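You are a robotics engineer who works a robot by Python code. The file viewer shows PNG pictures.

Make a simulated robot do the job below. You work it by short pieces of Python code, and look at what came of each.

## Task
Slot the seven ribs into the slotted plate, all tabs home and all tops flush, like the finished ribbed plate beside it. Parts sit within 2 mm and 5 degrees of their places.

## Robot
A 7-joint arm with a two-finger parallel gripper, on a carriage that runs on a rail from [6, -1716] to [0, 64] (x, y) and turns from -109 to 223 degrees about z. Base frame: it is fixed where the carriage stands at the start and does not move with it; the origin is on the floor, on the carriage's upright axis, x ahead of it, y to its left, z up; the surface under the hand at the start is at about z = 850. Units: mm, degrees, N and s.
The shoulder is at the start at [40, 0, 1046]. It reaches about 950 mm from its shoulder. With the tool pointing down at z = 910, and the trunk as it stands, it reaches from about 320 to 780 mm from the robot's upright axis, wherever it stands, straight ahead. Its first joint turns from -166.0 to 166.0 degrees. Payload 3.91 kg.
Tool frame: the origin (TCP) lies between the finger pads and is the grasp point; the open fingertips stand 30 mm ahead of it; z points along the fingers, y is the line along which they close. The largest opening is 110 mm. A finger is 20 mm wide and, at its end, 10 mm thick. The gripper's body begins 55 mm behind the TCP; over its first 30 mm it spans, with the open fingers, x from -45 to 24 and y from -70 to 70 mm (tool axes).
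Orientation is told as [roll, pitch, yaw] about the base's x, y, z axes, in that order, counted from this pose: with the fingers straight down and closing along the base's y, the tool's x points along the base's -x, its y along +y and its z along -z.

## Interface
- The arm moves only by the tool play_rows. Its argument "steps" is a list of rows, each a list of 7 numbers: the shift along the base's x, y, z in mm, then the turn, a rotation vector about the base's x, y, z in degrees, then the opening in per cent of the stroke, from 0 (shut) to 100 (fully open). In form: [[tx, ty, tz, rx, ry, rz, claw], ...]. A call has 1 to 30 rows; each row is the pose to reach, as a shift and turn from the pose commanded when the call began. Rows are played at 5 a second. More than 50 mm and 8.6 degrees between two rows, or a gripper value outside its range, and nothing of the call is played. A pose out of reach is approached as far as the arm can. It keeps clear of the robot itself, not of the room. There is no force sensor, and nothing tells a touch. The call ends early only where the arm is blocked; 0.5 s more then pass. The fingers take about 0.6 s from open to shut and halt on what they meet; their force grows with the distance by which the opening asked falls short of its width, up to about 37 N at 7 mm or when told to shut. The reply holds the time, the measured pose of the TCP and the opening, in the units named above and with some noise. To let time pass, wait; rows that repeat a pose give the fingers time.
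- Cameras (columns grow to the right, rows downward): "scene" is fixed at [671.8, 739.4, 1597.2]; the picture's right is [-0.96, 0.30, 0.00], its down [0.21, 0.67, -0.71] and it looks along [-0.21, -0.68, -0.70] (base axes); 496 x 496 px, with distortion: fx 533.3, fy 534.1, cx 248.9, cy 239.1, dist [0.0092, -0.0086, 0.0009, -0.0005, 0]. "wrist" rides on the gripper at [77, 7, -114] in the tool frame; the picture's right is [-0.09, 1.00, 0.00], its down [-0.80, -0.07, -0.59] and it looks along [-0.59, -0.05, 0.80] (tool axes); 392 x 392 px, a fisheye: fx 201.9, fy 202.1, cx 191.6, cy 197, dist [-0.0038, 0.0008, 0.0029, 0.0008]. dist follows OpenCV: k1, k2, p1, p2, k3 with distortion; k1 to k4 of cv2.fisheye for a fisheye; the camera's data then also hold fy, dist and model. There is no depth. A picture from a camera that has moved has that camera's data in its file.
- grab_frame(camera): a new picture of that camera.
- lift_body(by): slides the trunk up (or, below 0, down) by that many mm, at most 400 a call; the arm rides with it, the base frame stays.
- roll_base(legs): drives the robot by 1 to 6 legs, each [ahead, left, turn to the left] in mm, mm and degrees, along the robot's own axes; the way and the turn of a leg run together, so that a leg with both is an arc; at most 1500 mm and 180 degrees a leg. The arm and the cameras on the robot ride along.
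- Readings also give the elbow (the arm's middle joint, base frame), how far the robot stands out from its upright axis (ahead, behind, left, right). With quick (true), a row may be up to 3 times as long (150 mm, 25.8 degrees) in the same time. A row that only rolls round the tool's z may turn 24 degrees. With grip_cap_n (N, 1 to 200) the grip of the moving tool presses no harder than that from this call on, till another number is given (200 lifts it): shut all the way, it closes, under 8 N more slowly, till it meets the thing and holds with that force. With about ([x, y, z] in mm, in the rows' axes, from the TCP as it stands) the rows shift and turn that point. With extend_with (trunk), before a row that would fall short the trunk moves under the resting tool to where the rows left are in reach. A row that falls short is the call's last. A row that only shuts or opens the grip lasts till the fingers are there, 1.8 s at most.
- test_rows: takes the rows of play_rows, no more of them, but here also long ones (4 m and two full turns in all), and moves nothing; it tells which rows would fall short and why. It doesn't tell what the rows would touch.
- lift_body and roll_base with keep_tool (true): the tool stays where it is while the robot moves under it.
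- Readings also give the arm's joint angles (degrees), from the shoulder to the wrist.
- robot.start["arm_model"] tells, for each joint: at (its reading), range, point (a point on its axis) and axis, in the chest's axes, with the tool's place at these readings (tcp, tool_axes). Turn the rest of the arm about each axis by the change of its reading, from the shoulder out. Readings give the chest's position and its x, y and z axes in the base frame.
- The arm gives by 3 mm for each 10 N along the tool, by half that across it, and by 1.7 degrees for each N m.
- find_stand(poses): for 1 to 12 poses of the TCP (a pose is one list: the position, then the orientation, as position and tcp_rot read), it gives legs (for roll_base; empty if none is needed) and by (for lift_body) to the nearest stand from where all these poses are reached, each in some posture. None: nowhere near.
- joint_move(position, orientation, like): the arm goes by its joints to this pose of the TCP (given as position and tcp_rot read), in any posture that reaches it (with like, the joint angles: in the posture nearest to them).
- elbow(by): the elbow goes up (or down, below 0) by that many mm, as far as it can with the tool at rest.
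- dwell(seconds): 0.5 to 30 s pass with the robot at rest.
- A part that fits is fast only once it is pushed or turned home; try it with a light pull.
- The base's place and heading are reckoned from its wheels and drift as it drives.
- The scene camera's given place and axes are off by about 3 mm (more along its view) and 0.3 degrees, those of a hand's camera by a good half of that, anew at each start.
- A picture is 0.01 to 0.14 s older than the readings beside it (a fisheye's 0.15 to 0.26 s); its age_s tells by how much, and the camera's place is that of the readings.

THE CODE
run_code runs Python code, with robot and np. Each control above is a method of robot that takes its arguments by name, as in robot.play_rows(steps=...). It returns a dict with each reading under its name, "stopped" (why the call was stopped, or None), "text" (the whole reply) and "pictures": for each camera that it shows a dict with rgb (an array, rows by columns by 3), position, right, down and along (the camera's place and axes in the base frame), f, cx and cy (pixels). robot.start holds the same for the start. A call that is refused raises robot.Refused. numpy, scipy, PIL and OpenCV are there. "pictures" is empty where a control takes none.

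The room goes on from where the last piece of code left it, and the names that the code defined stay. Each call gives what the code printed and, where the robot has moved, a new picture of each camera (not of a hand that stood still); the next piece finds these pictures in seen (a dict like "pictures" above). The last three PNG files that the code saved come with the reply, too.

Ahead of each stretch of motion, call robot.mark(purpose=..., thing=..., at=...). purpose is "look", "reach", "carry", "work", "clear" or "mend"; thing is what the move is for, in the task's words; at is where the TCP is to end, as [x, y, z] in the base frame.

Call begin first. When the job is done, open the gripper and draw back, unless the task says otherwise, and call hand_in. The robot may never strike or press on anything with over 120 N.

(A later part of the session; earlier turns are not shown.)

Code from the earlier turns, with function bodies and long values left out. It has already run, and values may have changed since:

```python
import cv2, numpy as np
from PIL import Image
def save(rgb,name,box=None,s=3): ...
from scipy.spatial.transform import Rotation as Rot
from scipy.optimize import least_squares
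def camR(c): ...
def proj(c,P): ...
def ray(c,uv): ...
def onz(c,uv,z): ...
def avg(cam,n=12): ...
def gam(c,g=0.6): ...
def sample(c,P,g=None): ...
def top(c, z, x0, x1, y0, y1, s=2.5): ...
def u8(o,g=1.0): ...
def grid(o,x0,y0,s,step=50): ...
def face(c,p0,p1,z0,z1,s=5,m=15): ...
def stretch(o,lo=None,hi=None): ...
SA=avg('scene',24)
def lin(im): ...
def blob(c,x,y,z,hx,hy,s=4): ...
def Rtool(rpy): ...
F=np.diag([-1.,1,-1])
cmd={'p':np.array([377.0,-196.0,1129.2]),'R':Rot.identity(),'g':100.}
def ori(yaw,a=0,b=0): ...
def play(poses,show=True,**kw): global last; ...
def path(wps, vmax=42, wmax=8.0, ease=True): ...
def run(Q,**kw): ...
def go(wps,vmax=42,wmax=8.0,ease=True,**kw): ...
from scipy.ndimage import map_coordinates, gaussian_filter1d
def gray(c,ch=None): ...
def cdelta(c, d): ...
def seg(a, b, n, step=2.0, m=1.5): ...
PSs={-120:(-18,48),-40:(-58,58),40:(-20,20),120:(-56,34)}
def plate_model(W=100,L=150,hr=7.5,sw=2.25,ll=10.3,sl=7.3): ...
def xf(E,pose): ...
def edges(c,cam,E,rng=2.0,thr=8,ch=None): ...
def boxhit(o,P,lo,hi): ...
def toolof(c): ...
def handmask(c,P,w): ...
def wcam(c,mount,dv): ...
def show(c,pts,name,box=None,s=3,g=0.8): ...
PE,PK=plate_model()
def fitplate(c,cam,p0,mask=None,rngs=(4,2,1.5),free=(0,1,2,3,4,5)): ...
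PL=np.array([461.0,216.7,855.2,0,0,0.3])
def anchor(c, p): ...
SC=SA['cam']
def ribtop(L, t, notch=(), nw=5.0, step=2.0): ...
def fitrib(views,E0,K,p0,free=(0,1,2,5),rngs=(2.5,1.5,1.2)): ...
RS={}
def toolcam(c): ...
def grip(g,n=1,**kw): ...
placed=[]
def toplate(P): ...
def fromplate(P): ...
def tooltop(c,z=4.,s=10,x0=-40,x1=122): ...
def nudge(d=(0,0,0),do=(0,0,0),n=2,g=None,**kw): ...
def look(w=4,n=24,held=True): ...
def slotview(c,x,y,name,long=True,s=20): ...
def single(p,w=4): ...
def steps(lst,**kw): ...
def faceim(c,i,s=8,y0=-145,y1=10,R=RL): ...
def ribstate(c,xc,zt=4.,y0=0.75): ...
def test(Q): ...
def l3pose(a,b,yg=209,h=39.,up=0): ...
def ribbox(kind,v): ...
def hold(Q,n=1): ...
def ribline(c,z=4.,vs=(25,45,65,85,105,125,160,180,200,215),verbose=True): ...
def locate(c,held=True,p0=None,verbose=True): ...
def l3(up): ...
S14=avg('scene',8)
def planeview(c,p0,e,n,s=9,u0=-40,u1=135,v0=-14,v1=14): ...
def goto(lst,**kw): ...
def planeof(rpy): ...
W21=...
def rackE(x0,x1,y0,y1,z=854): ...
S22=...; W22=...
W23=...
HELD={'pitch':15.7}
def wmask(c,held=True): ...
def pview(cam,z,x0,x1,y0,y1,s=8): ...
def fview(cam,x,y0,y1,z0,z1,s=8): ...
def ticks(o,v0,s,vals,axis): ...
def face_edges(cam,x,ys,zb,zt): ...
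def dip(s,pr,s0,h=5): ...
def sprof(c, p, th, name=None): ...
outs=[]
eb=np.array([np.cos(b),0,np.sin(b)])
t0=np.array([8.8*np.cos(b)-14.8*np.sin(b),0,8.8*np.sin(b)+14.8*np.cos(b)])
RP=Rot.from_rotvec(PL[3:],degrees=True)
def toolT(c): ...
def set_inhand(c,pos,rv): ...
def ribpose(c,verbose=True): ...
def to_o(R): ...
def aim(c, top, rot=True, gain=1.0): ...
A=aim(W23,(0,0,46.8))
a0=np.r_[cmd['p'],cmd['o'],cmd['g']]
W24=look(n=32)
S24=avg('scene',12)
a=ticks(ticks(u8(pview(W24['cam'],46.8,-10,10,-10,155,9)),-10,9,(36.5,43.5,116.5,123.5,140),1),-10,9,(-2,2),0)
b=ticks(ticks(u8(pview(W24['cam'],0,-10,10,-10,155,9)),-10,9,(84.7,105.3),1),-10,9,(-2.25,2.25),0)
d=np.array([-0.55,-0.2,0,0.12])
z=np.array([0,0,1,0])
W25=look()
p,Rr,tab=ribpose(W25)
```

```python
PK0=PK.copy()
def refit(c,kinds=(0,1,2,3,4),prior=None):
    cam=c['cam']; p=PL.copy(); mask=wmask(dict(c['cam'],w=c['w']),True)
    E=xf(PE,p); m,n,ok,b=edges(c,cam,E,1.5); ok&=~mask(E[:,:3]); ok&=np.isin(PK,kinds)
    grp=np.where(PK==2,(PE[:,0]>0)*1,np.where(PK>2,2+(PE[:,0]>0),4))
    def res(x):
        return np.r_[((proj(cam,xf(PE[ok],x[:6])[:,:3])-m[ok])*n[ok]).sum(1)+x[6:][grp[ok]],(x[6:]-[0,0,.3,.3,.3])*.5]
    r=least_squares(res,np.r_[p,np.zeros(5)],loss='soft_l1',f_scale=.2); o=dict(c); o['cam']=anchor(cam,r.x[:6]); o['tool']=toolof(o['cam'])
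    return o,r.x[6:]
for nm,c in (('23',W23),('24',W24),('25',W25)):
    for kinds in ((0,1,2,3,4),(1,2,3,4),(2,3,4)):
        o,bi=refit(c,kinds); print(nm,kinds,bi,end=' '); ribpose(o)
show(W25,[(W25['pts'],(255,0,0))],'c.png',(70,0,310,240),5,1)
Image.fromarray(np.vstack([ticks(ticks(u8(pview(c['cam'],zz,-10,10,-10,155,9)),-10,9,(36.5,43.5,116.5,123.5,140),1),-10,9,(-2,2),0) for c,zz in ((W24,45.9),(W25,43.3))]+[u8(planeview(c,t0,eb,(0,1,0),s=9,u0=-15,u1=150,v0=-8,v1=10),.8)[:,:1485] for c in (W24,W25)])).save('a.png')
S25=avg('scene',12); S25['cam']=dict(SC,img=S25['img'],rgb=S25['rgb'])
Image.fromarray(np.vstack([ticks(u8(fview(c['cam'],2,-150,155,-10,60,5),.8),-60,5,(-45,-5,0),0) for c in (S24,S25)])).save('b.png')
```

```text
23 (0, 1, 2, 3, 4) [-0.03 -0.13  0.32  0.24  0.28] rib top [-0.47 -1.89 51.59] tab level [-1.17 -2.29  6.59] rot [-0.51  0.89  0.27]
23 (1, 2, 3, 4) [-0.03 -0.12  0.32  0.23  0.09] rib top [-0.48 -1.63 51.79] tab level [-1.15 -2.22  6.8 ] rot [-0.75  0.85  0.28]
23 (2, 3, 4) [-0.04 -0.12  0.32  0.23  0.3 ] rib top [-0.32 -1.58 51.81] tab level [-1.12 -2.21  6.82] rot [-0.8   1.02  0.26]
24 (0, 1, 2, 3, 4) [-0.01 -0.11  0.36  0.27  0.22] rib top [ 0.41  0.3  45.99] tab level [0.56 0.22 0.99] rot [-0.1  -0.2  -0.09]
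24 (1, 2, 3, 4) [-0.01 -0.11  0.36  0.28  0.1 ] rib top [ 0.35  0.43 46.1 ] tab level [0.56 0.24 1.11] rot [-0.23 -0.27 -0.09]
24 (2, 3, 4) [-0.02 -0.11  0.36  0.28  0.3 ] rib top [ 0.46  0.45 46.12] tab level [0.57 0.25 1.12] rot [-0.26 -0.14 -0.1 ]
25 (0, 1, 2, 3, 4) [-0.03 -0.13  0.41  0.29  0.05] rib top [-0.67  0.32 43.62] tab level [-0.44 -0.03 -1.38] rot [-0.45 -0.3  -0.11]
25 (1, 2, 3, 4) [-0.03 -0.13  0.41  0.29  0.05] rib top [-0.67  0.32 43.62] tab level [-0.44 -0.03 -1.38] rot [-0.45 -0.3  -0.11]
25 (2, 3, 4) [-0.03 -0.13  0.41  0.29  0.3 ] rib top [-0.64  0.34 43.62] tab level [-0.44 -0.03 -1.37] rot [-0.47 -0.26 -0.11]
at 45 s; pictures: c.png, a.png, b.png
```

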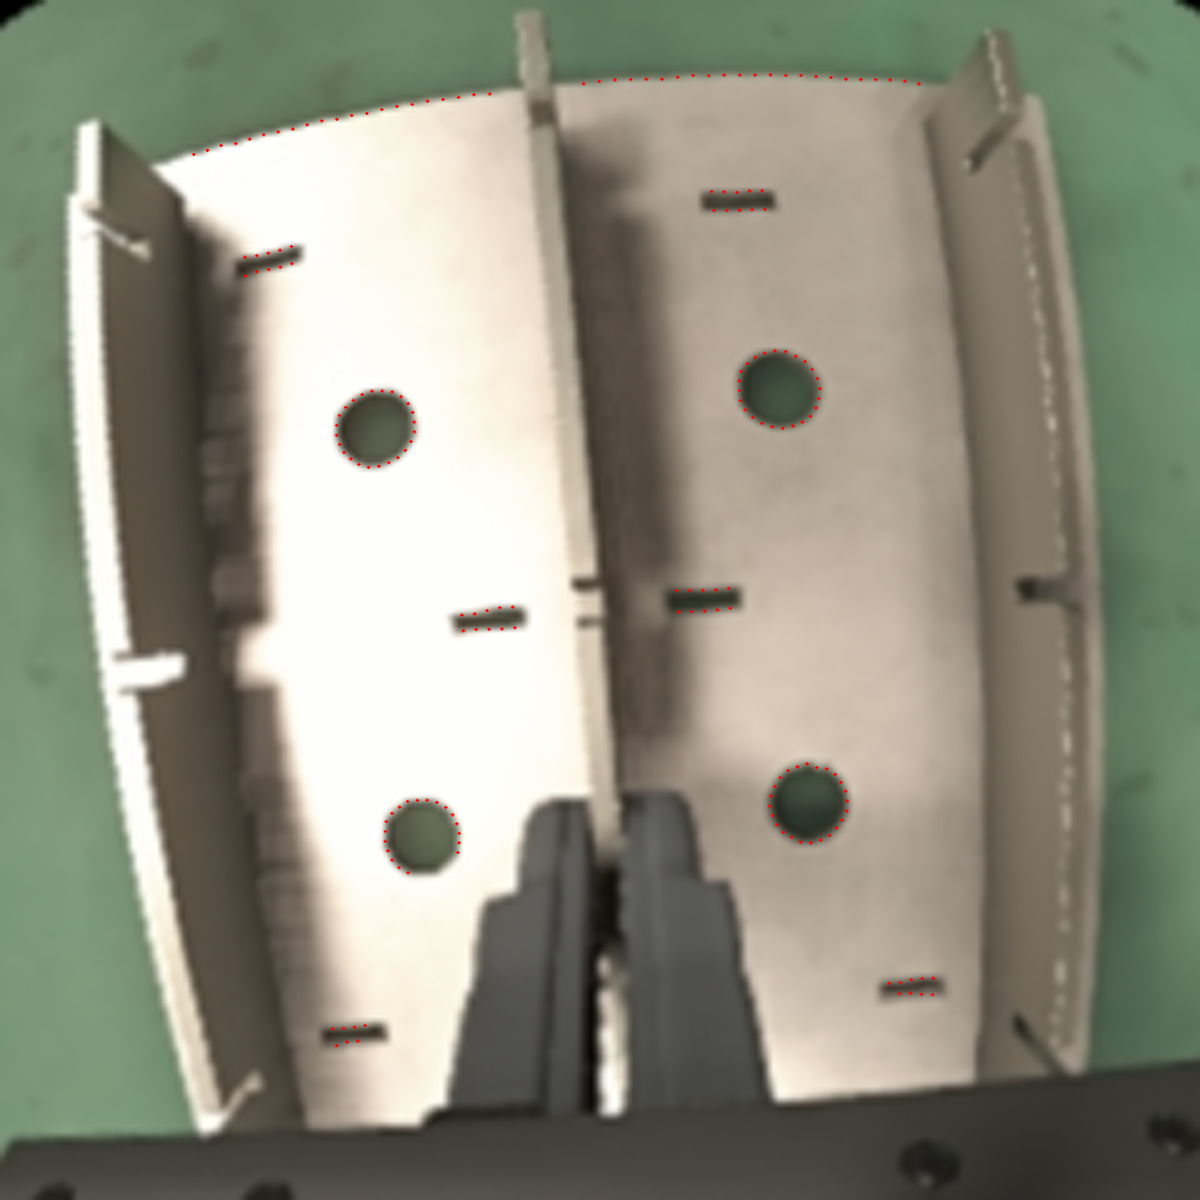

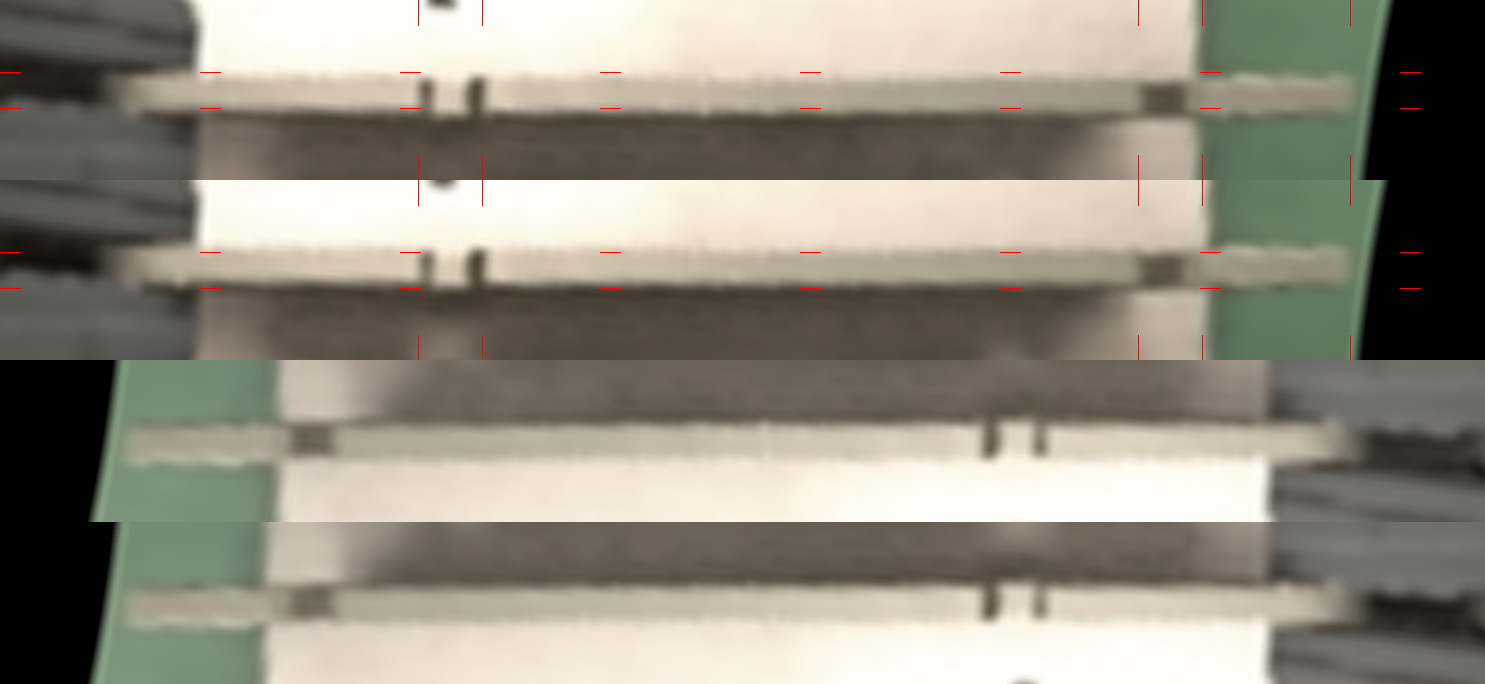

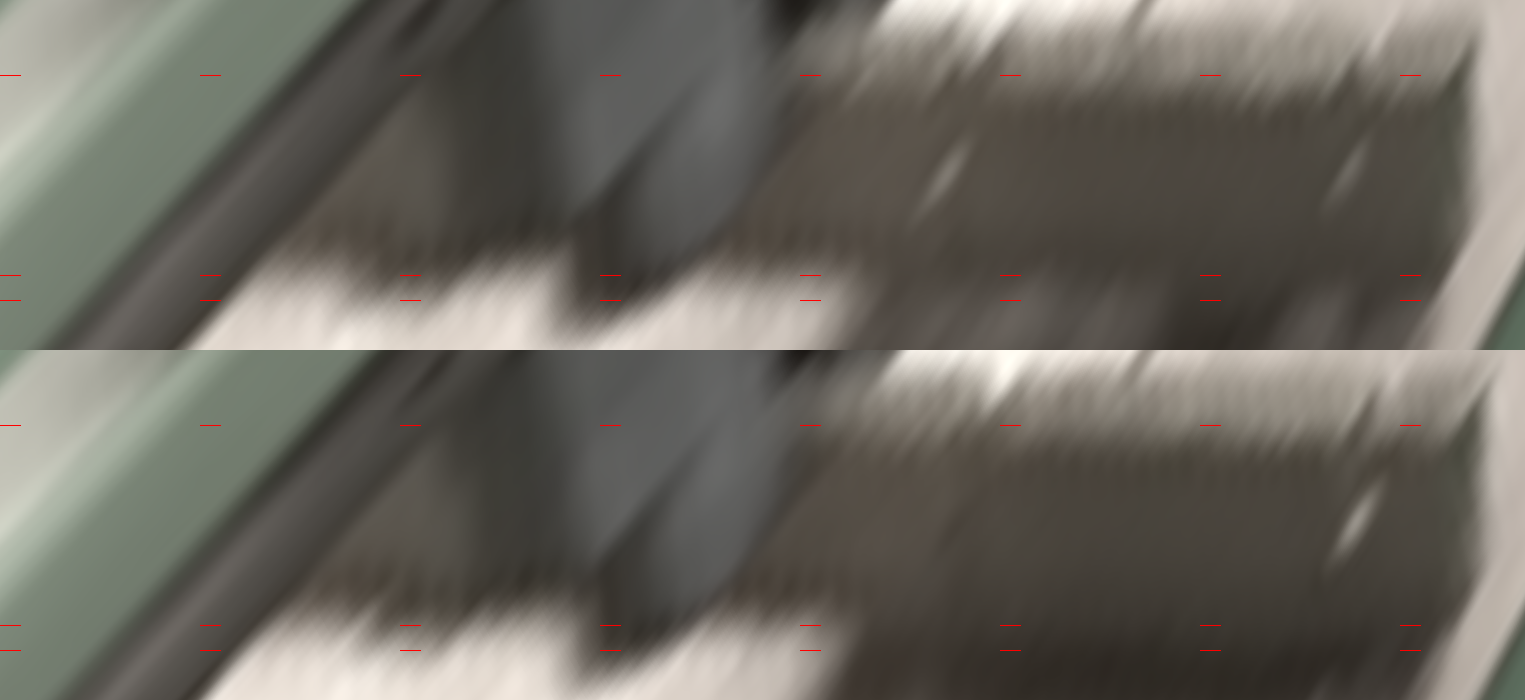

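```python
robot.mark(purpose="carry",thing="third long rib",at=[459.3,208,910])
steps([(0.3,0,0.6,0.12),(0.65,0,0.4,0.27),(0.95,0,0,0.4),(0.55,0,-0.8,0.22),(0.5,0,-1.2,0.2),(0.5,0,-1.2,0.2)])
W26=look(); p,Rr,tab=ribpose(W26)
if tab[2]<-2.6:
    robot.mark(purpose="work",thing="third long rib",at=[459.3,208,910])
    steps([(0,0,-2.5),(0,0,-5),(0,0,-5)])
    W27=look(); ribpose(W27)
    Image.fromarray(np.vstack([u8(planeview(c,t0,eb,(0,1,0),s=9,u0=-10,u1=150,v0=-8,v1=10),.8) for c in (W24,W26,W27)])).save('a.png')
```

```text
t 45.8 cmd [459.32 207.97 911.93] [  1.08  16.2  -89.47] | pos [459.8, 209.4, 911.1] [0.8, 15.9, -89.5] w 3.8 stop None q [-9.7, 23.4, 2.6, 121.1, 26.2, 34.3, 80.1] chest [0.4, 63.0, 1045.6]
plate fit [460.8  214.05 855.6   -0.46   0.4    0.24] [ 0.11 -0.07  0.27] 0.156 194 | tool [459.36 210.26 911.87] [  1.19  16.38 -89.26] in plate [-1.67 -6.43 56.67]
rib top [-0.52 -0.01 41.47] tab level [-0.27 -0.01 -3.53] rot [-0.   -0.32  0.26]
t 46.5 cmd [459.32 207.97 906.93] [  1.08  16.2  -89.47] | pos [458.6, 208.7, 911.1] [0.8, 16.0, -89.5] w 3.8 stop None q [-9.7, 23.5, 2.7, 121.1, 26.3, 34.2, 79.9] chest [0.0, 62.8, 1045.8]
plate fit [460.37 215.97 855.96  -0.08   0.06   0.38] [ 0.07 -0.07  0.31] 0.18 195 | tool [459.72 210.62 910.92] [  0.95  16.05 -89.4 ] in plate [-1.31 -6.07 55.72]
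rib top [-0.21  0.26 40.47] tab level [-0.14  0.   -4.53] rot [-0.33 -0.1   0.2 ]
at 47 s; pictures: scene, wrist, a.png
```

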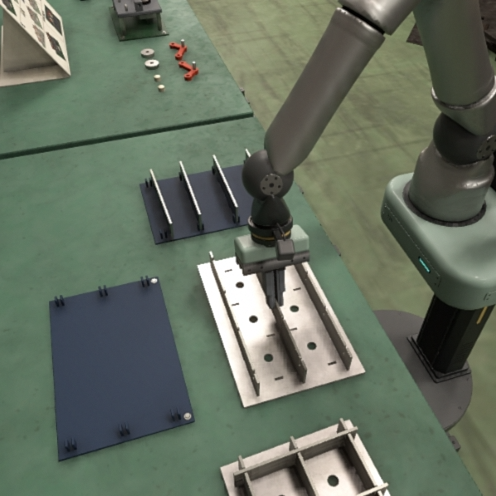

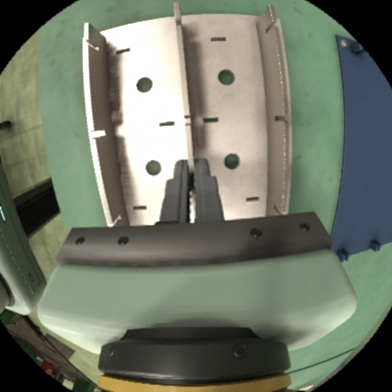

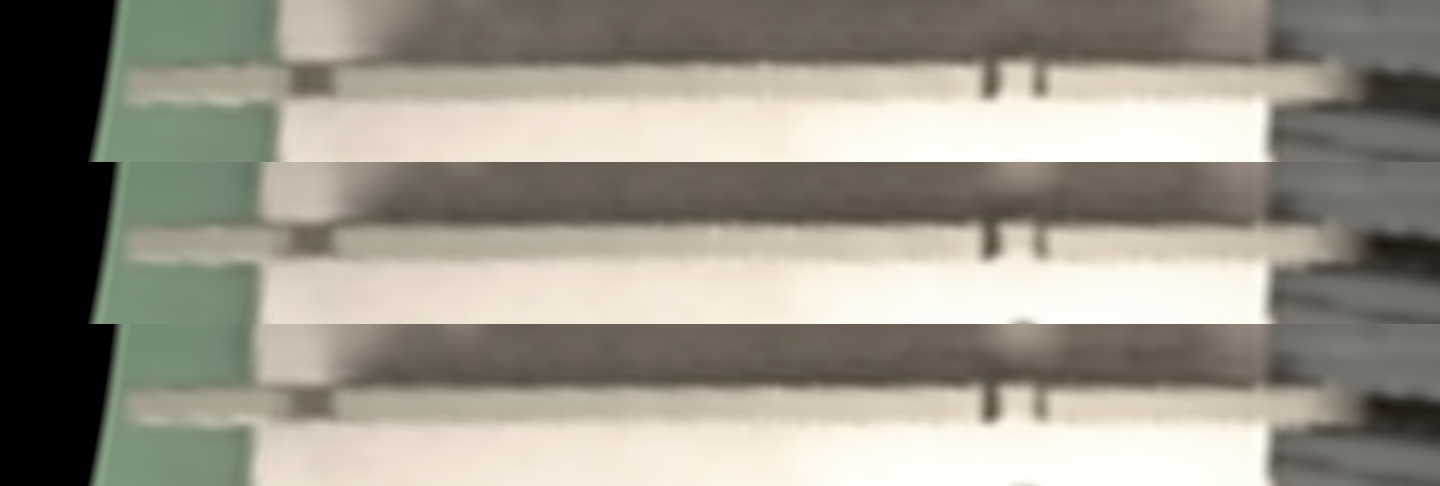

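```python
placed.append(ribbox('L',0))
robot.mark(purpose="clear",thing="third long rib",at=[459.3,208,945])
steps([(0,0,4.3),(0,0,4.3,0,0,0,26)])
OFF=np.array([1.7,1.55,-0.7])
def spick(i,yaw):
    p=RS[i]; w=np.radians(p[5]); s=18 if yaw<0 else -18
    return np.array([p[0]-s*np.sin(w),p[1]+s*np.cos(w),902.5])-OFF,(yaw+p[5],0,0)
P,o=spick(3,-90); print(P,o)
Q=path([((459.3,208,938),(-89.5,1,16),26),((465,180,958),(-89.5,.9,14),26),(P+[-6,26,52],(o[0],0,1),26),(P+[0,0,32],o,26),(P,o,26)])
Q=np.vstack([Q[:-1],Q[-1]+[0,0,2,0,0,0,0],Q[-1],Q[-1]]); t=test(Q); print(len(Q),t)
robot.mark(purpose="reach",thing="first short rib",at=[float(v) for v in P])
run(Q)
W30=avg('wrist',24); W30['w']=29; S30=avg('scene',16); S30['cam']=dict(SC,img=S30['img'],rgb=S30['rgb'])
def ribend(c,z=3.5):
    o=planeview(c,(0,0,z),(1,0,0),(0,1,0),s=10,u0=55,u1=90,v0=0,v1=1.8).mean((0,2)); u=np.arange(90,55,-.1); g=np.gradient(gaussian_filter1d(o,3)); return u[np.argmax(abs(g))]
ribline(W30,z=3.5,vs=(90,105,125,145,160,180,200,215)); print('end',ribend(W30))
Image.fromarray(u8(tooltop(W30,z=3.5,s=9),.8)).save('a.png')
save(gam(S30,.9),'b.png',(190,225,375,415),7)
for x in (75,0,-75): print(x,face_edges(S30['cam'],x+2,(-100,-60,-20,20,60,100),0,40).T[1:])
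```

```text
t 47.2 cmd [459.32 207.97 911.23] [  1.08  16.2  -89.47] | pos [458.8, 209.3, 911.2] [1.0, 16.3, -89.3] w 28.6 stop None q [-9.2, 23.5, 3.1, 121.2, 26.9, 34.0, 79.3] chest [0.4, 63.1, 1045.5]
[530.98 -96.95 903.2 ] (np.float64(-89.75142577016797), 0, 0)
14 every row is in reach
t 50.5 cmd [530.98 -96.95 903.2 ] [  0.     0.   -89.75] | pos [532.3, -95.9, 903.9] [-0.1, 0.1, -89.6] w 28.6 stop None q [9.9, 34.0, -10.7, 102.7, 8.7, 44.3, 64.6] chest [-0.2, 63.1, 1047.7]
[[ 65.11  56.09  43.67  30.55  20.     4.74 -12.51 -27.24]
 [ -2.17  -2.18  -2.14  -2.23  -1.88  -2.12  -2.34  -2.42]
 [  1.85   1.94   1.95   1.73   1.85   1.77   1.97   1.93]]
rib centre y at TCP -0.18 slope deg 0.13
end 72.300000000001
75 [[38.8 39.4 38.8 39.6 40.6 40.6]
 [-8.8 -0.2  1.   3.6  0.8  3.4]]
0 [[38.8 39.  39.8 38.8 38.4 38.2]
 [ 1.8  0.4  0.8 -1.6  1.   0.2]]
-75 [[39.8 39.6 39.  39.  48.8 39. ]
 [ 1.2  0.4  0.2  1.2 -0.  -8.8]]
at 51 s; pictures: scene, wrist, a.png, b.png
```

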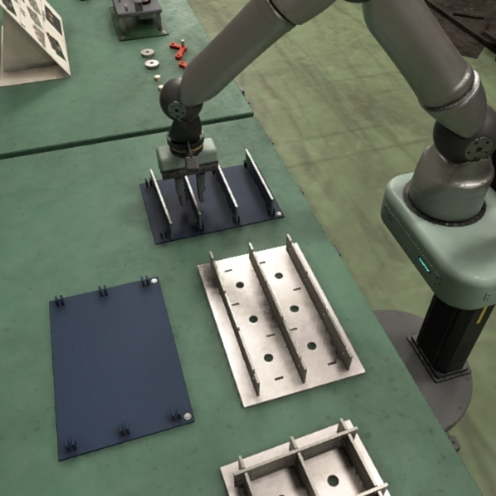

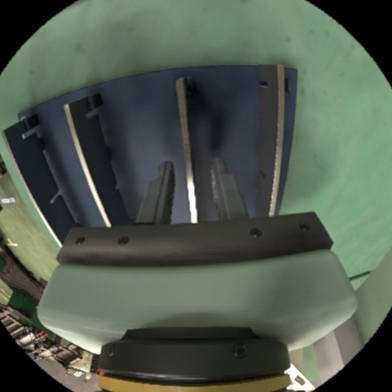

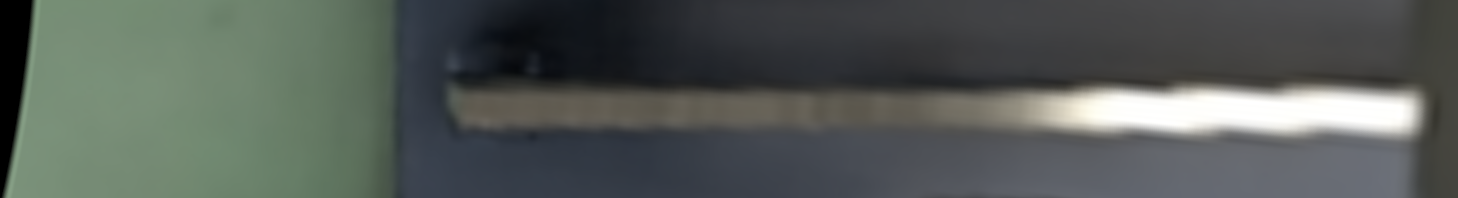

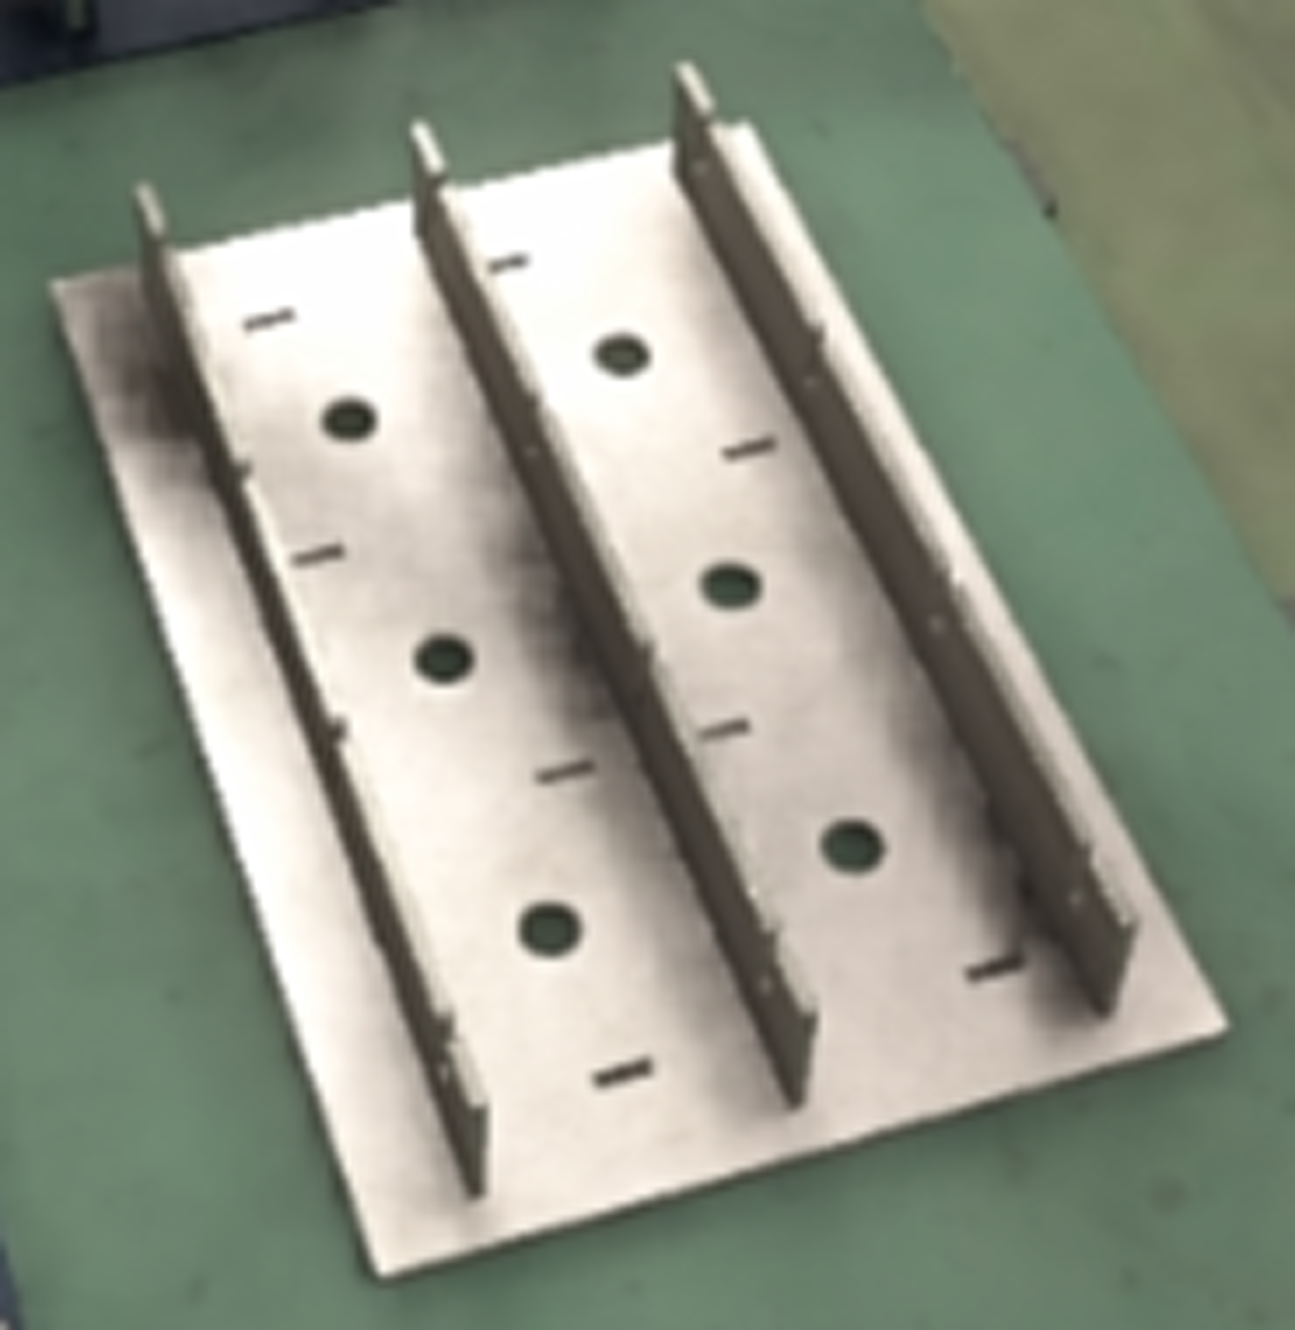

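```python
def faceS(c,i,s=7):
    p=RS[i]; side=-2 if c['position'][0]<p[0] else 2
    Y,Z=np.meshgrid(np.arange(-100,100,1/s),np.arange(6,-52,-1/s))
    P=xf(np.c_[np.full(Y.size,side),Y.ravel(),Z.ravel(),np.zeros((Y.size,6))],np.r_[p[:2],899,p[3:]])[:,:3].reshape(Y.shape+(3,))
    return ticks(stretch(sample(c,P),5,80),-100,s,(-75,-58,-20,0,20,34,58,75),1)
cc=cdelta(W30,np.r_[RS[3][0]+0.12-toolof(W30)[0][0],RS[3][1]+18-toolof(W30)[0][1],0,0,0,0])
Image.fromarray(np.vstack([faceS(cc,i) for i in (1,2,4)])).save('c.png')
steps([(-0.9,0,0,0,0,0,-26)])
W31=avg('wrist',24); W31['w']=4
ribline(W31,z=3.5,vs=(90,105,125,145)); print('end',ribend(W31))
def sdrop(yrow,top):
    return fromplate([-17.15,yrow,top+3.5])-OFF
def scarry(yrow,yaw0):
    p=cmd['p'].copy(); H=sdrop(yrow,83.5); o0=tuple(cmd['o']); o1=(0.2,0,0); sg=np.sign(yaw0)
    mid=(p+H)/2; mid[2]=968
    u=(H-p)*[1,1,0]; u/=np.linalg.norm(u)
    Q=path([(p+[0,0,24],o0,0),(p+u*10+[0,0,57],(o0[0]-sg*3,0,0),0),(mid,((o0[0]+o1[0])/2,0,0),0),(H-u*12+[0,0,19],(o1[0]+sg*3,0,0),0),(H,o1,0)],vmax=36)
    return np.vstack([Q[:-1],Q[-1]+[0,0,1.2,0,0,0,0],Q[-1],Q[-1]])
Q=scarry(-120,-90); t=test(Q); print(Q[:,:4],t)
robot.mark(purpose="carry",thing="first short rib",at=[float(v) for v in sdrop(-120,40)])
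if 'every' in t:
    run(Q)
    HELD['pitch']=0
    W32=look(n=32); S32=avg('scene',12); S32['cam']=dict(SC,img=S32['img'],rgb=S32['rgb'])
    show(W32,[(W32['pts'],(255,0,0))],'a.png',(90,0,392,240),5,1)
    save(gam(S32,.9),'b.png',(185,190,335,320),9)
```

```text
t 51.1 cmd [530.08 -96.95 903.2 ] [  0.     0.   -89.75] | pos [530.1, -96.7, 902.9] [-0.1, 0.1, -89.6] w 3.8 stop None q [10.0, 33.9, -10.7, 102.9, 8.7, 44.2, 64.5] chest [-0.2, 63.1, 1047.7]
[[64.97 55.95 43.54 30.44]
 [-1.   -0.92 -0.89 -1.05]
 [ 3.97  3.88  2.84  3.28]]
rib centre y at TCP 1.01 slope deg 0.09
end 72.10000000000102
[[530.08 -96.95 917.15 -89.75]
 [528.94 -94.45 944.8  -88.96]
 [521.59 -78.29 962.62 -82.91]
 [513.98 -61.54 965.19 -75.16]
 [506.85 -45.87 966.6  -67.41]
 [499.9  -30.57 967.43 -59.66]
 [492.95 -15.29 967.87 -51.91]
 [485.86   0.3  968.   -44.16]
 [479.06  15.26 967.88 -36.41]
 [472.62  29.43 967.49 -28.66]
 [466.14  43.67 966.73 -20.91]
 [459.21  58.91 965.41 -13.16]
 [451.08  76.81 963.1   -5.41]
 [444.96  90.27 953.26  -1.02]
 [442.78  95.06 944.1    0.2 ]
 [442.78  95.06 942.9    0.2 ]
 [442.78  95.06 942.9    0.2 ]] every row is in reach
t 54.7 cmd [442.78  95.06 942.9 ] [0.  0.  0.2] | pos [442.0, 94.9, 942.6] [0.3, 0.0, 0.1] w 3.8 stop None q [3.9, 16.6, 9.3, 123.8, -3.8, 39.8, 7.8] chest [-0.1, 63.1, 1047.7]
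plate fit [461.76 214.97 854.39  -0.04  -0.19   0.3 ] [ 0.08 -0.04  0.14] 0.181 310 | tool [442.56  96.07 942.69] [0.2  0.1  0.15] in plate [ -19.08 -120.53   87.49]
at 55 s; pictures: scene, wrist, c.png, a.png, b.png
```

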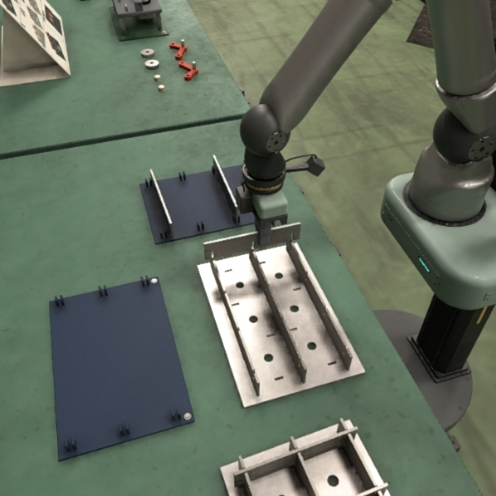

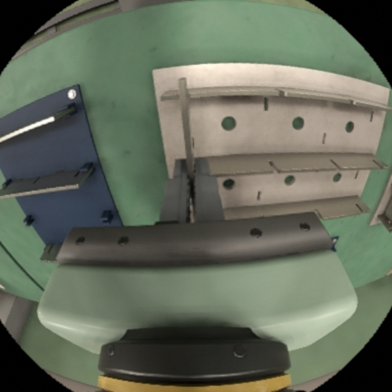

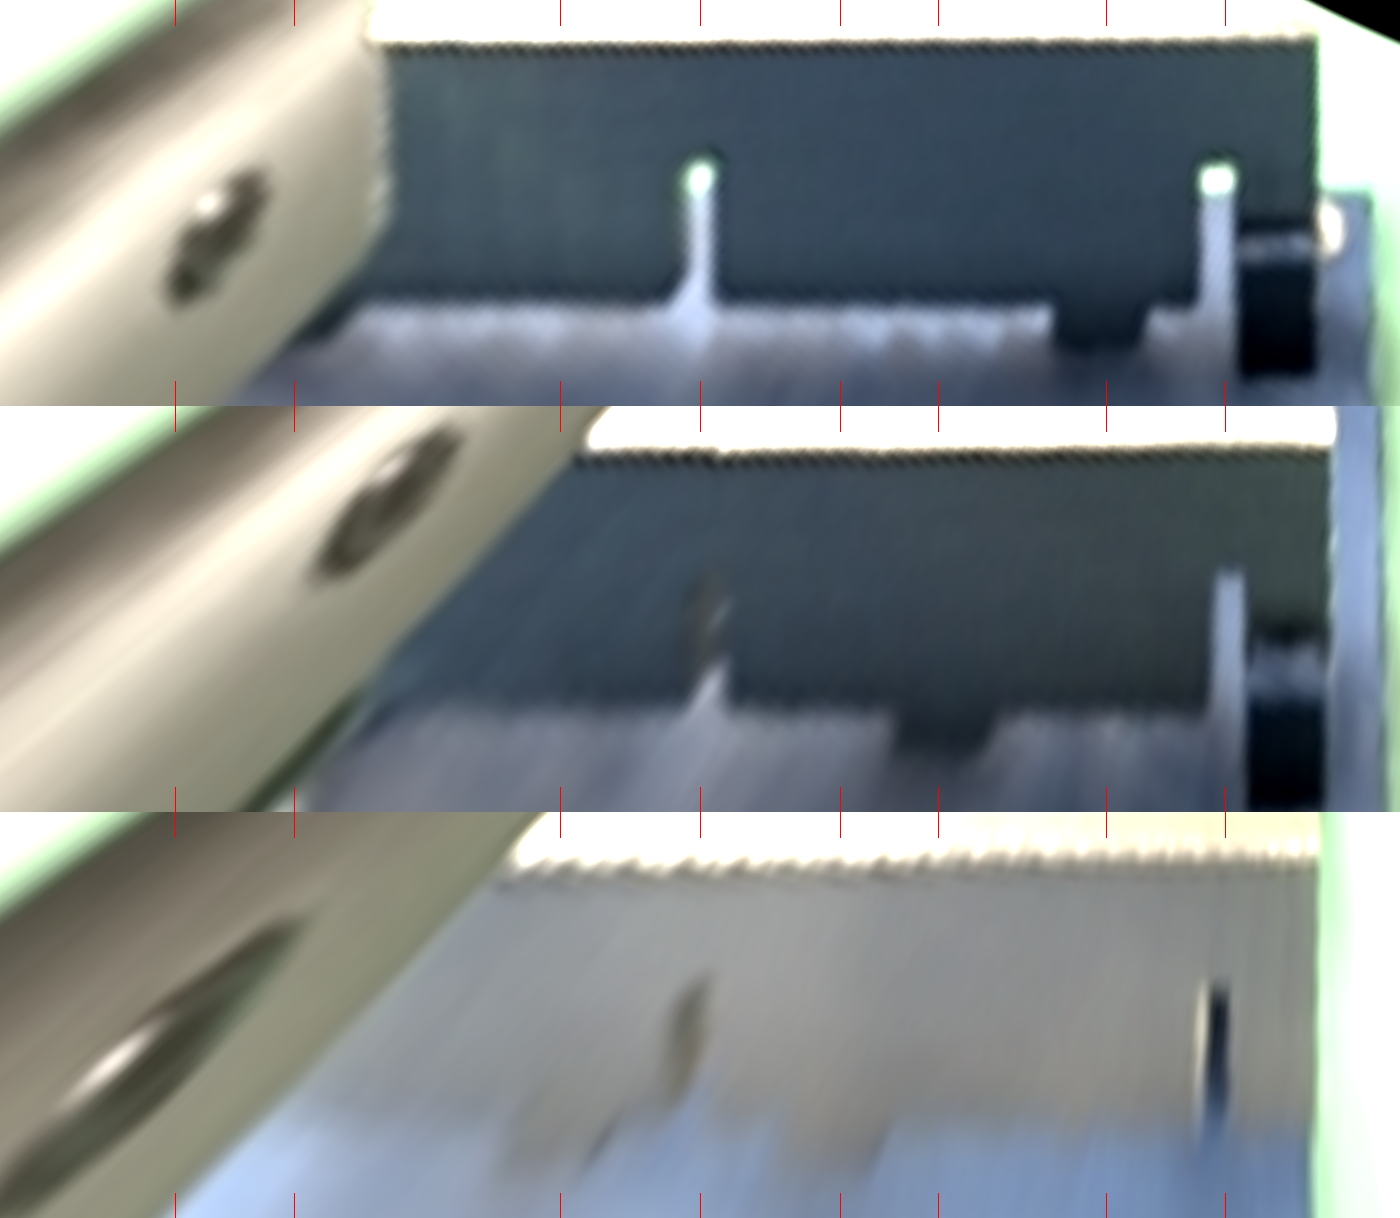

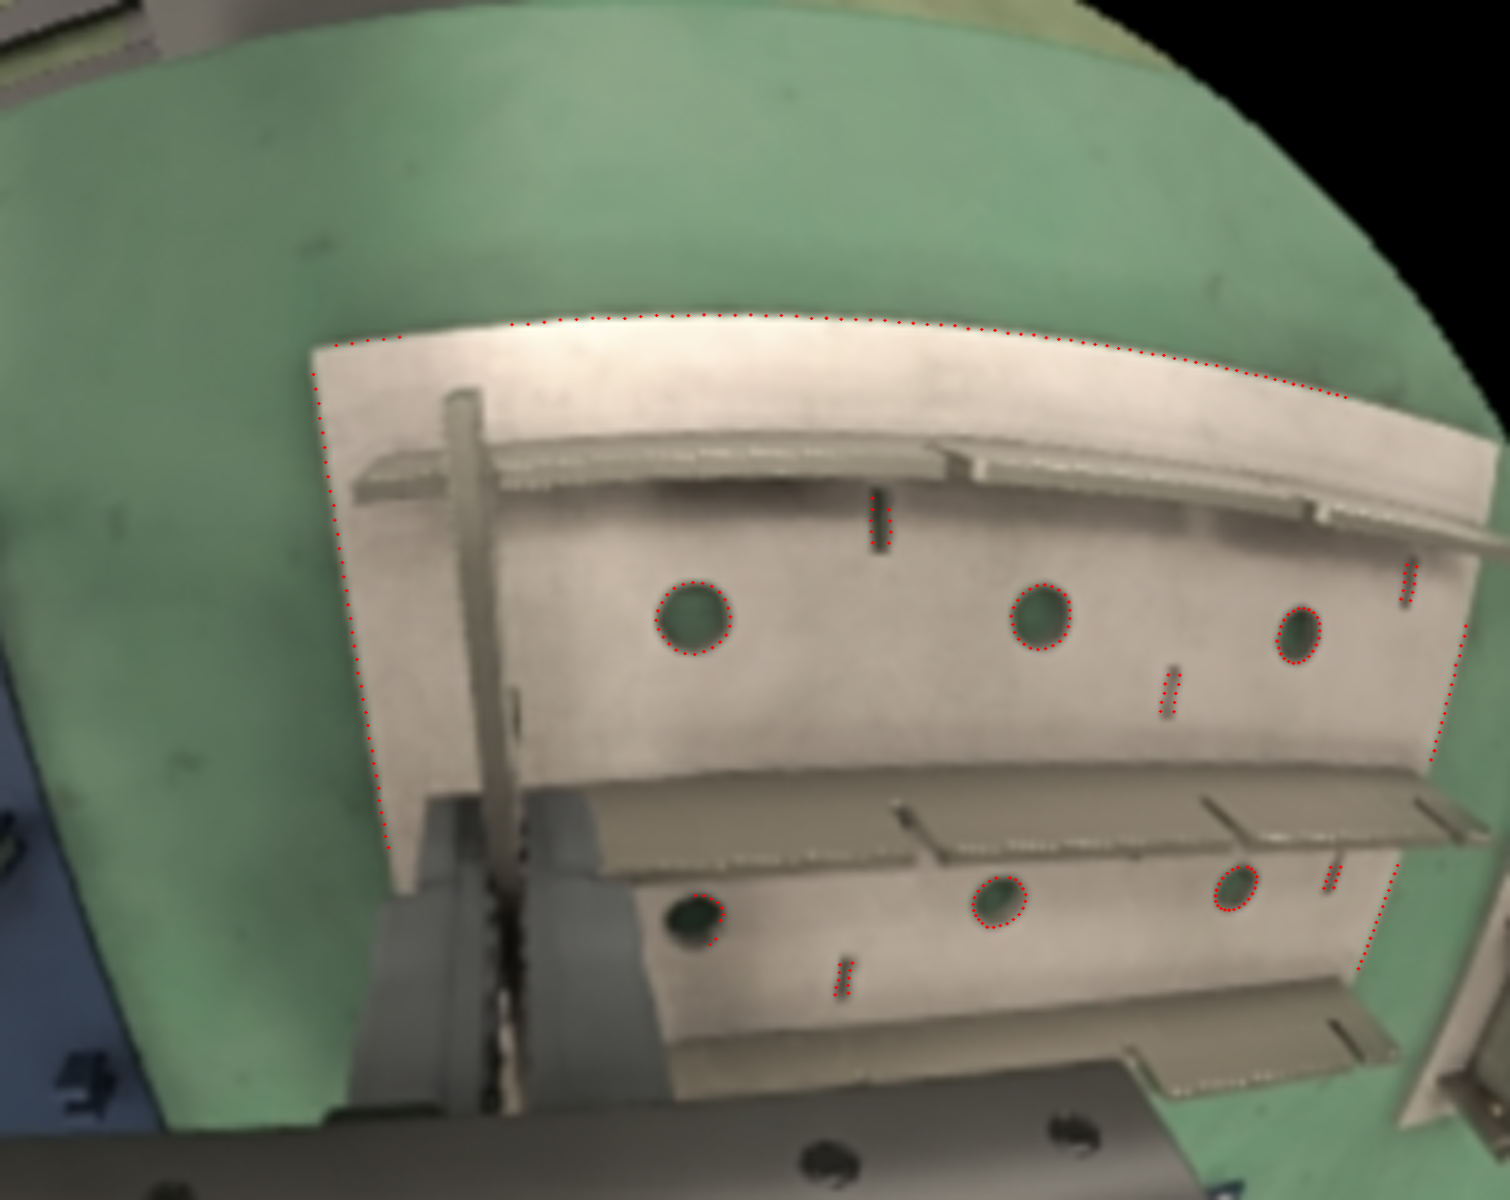

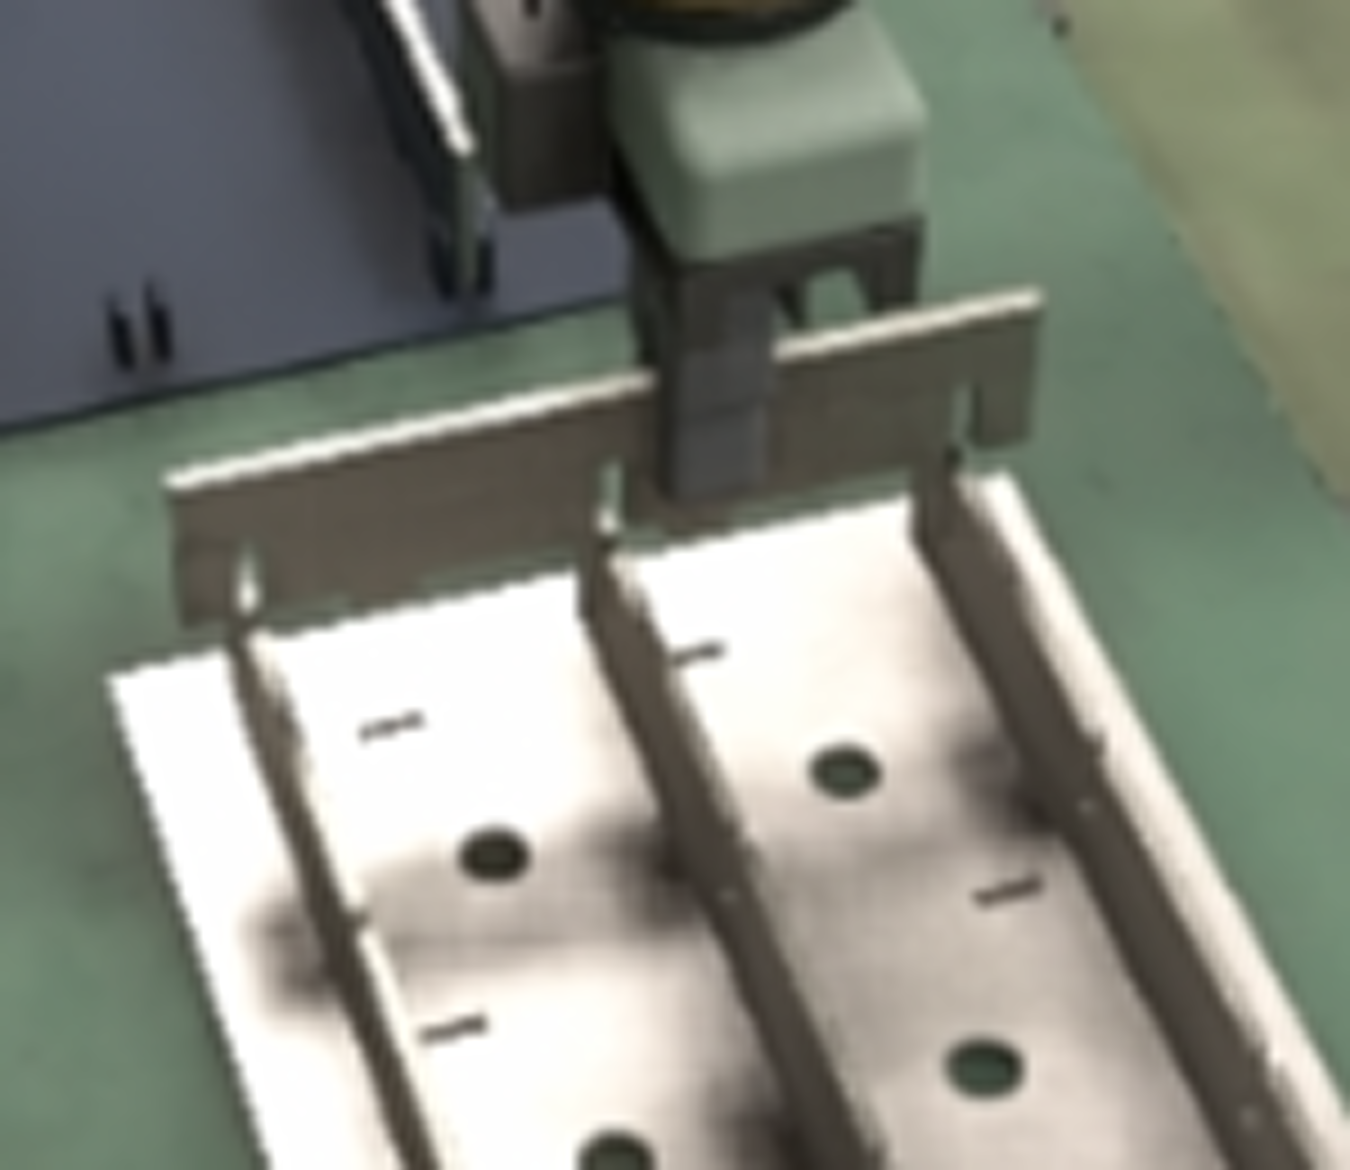

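```python
def xview(cam,y,x0,x1,z0,z1,s=7):
    X,Z=np.meshgrid(np.arange(x0,x1,1/s),np.arange(z1,z0,-1/s))
    return sample(cam,fromplate(np.stack([X,np.full_like(X,y),Z],-1).reshape(-1,3)).reshape(X.shape+(3,)))
def sview(S,yrow,top):
    return ticks(ticks(u8(xview(S['cam'],yrow+2,-105,105,top-55,top+12),.75),-105,7,(-90,-75,0,75,90)+tuple(v+k for v in PSs[yrow] for k in (-7,7)),1),-(top+12),7,(-top,-top+40,-top+45),0)
def wview(W,yrow,top,s=12):
    Y,X=np.meshgrid(np.arange(yrow-10,yrow+10,1/s),np.arange(-100,10,1/s),indexing='ij')
    o=sample(W['cam'],fromplate(np.stack([X,Y,np.full_like(X,top)],-1).reshape(-1,3)).reshape(X.shape+(3,)))
    return ticks(ticks(stretch(o,30,230),-100,s,(-90,),1),yrow-10,s,(yrow-2,yrow+2),0)
def short_inhand(xend,zt=3.7,y0=.85):
    HELD['p']=np.array([xend-90,y0,zt]); HELD['R']=Rot.from_matrix(F); HELD['pitch']=0
short_inhand(ribend(W32)); print(ribend(W32))
p,Rr,tab=ribpose(W32)
Image.fromarray(sview(S32,-120,p[2])).save('a.png')
Image.fromarray(wview(W32,-120,p[2])).save('b.png')
Image.fromarray(np.vstack([stretch(tooltop(c,z=3.7,s=12,x0=0,x1=100)) for c in (W31,W32)])).save('c.png')
```

```text
79.10000000000062
rib top [  -8.18 -119.69   83.78] tab level [  -8.26 -119.54   38.78] rot [ 0.2   0.1  -0.15]
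at 55 s; pictures: a.png, b.png, c.png
```

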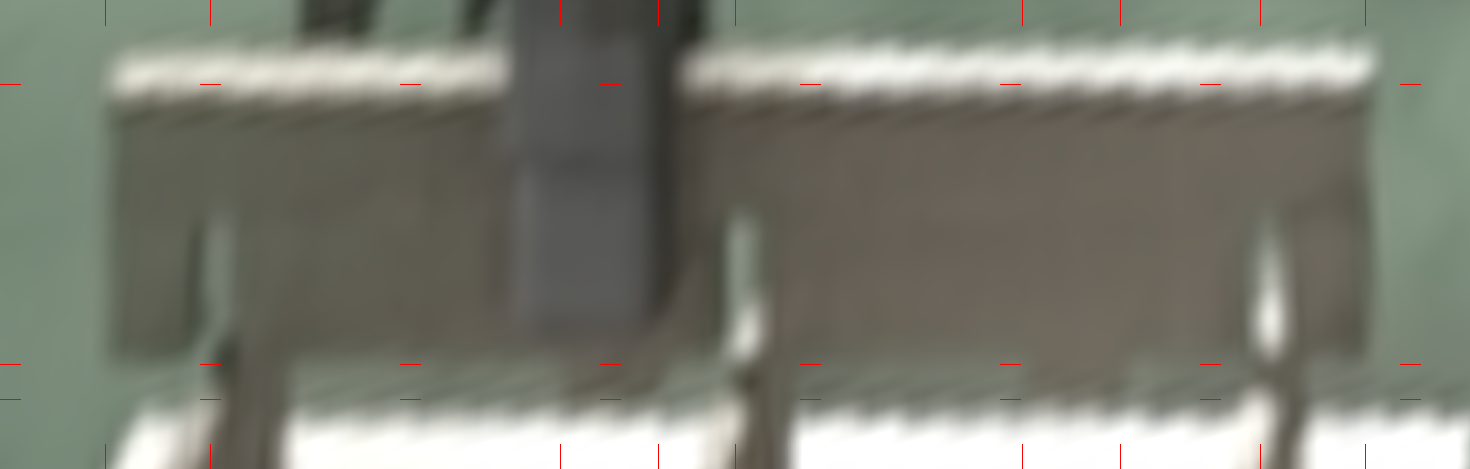

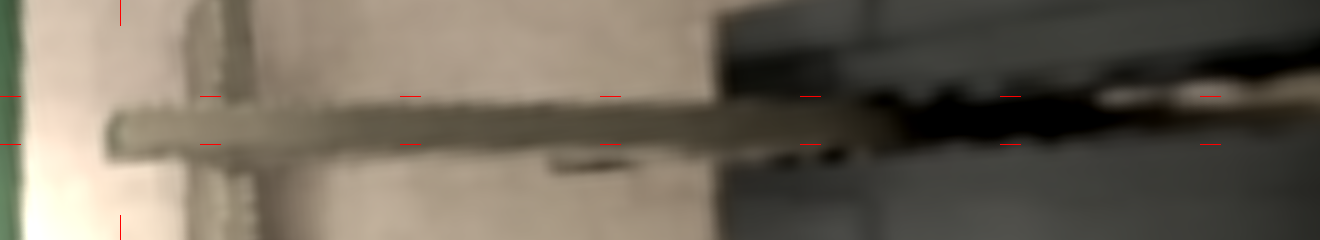

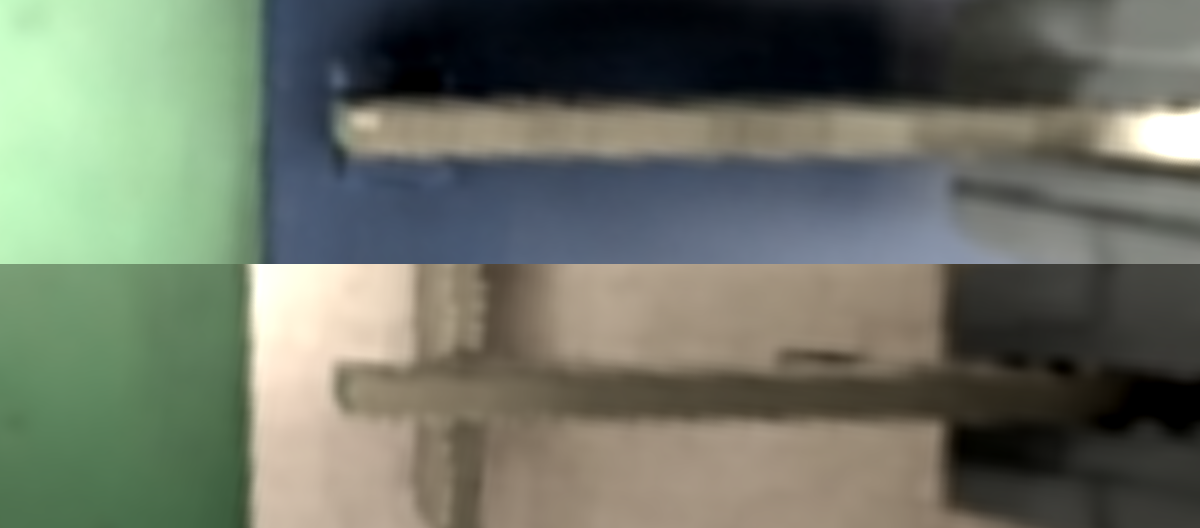

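```python
short_inhand(70.7)
p,Rr,tab=ribpose(W32)
A=aim(W32,(0,-120,p[2])); a0=np.r_[cmd['p'],cmd['o'],cmd['g']]; print(A-a0)
ez=np.array([0,0,1,0,0,0,0.])
def lower(A,ztop,zs): return run([A+ez*(z-ztop) for z in zs])
lower(A,p[2],(82,77,70,63,58,53,49.3,47.3,47.3))
W33=look(); p,Rr,tab=ribpose(W33); S33=avg('scene',12); S33['cam']=dict(SC,img=S33['img'],rgb=S33['rgb'])
Image.fromarray(sview(S33,-120,p[2])).save('a.png')
Image.fromarray(wview(W33,-120,p[2])).save('b.png')
```

```text
rib top [   0.22 -119.71   83.76] tab level [   0.14 -119.56   38.76] rot [ 0.2   0.1  -0.15]
[-0.22 -0.32 -0.03  0.15  0.1  -0.2   0.  ]
t 56.6 cmd [442.56  94.74 906.41] [-0.2  -0.1   0.35] | pos [441.1, 94.8, 905.7] [-0.1, -0.1, 0.4] w 3.8 stop None q [2.8, 21.0, 8.4, 125.2, -5.6, 34.1, 9.4] chest [-0.1, 63.1, 1047.7]
plate fit [460.76 216.47 854.01  -0.12  -0.03   0.32] [ 0.09 -0.12  0.1 ] 0.126 208 | tool [442.93  95.79 907.07] [-0.09 -0.05  0.34] in plate [ -18.7  -120.82   51.87]
rib top [   0.6  -119.96   48.18] tab level [   0.64 -120.03    3.18] rot [-0.09 -0.05  0.04]
at 57 s; pictures: scene, wrist, a.png, b.png
```

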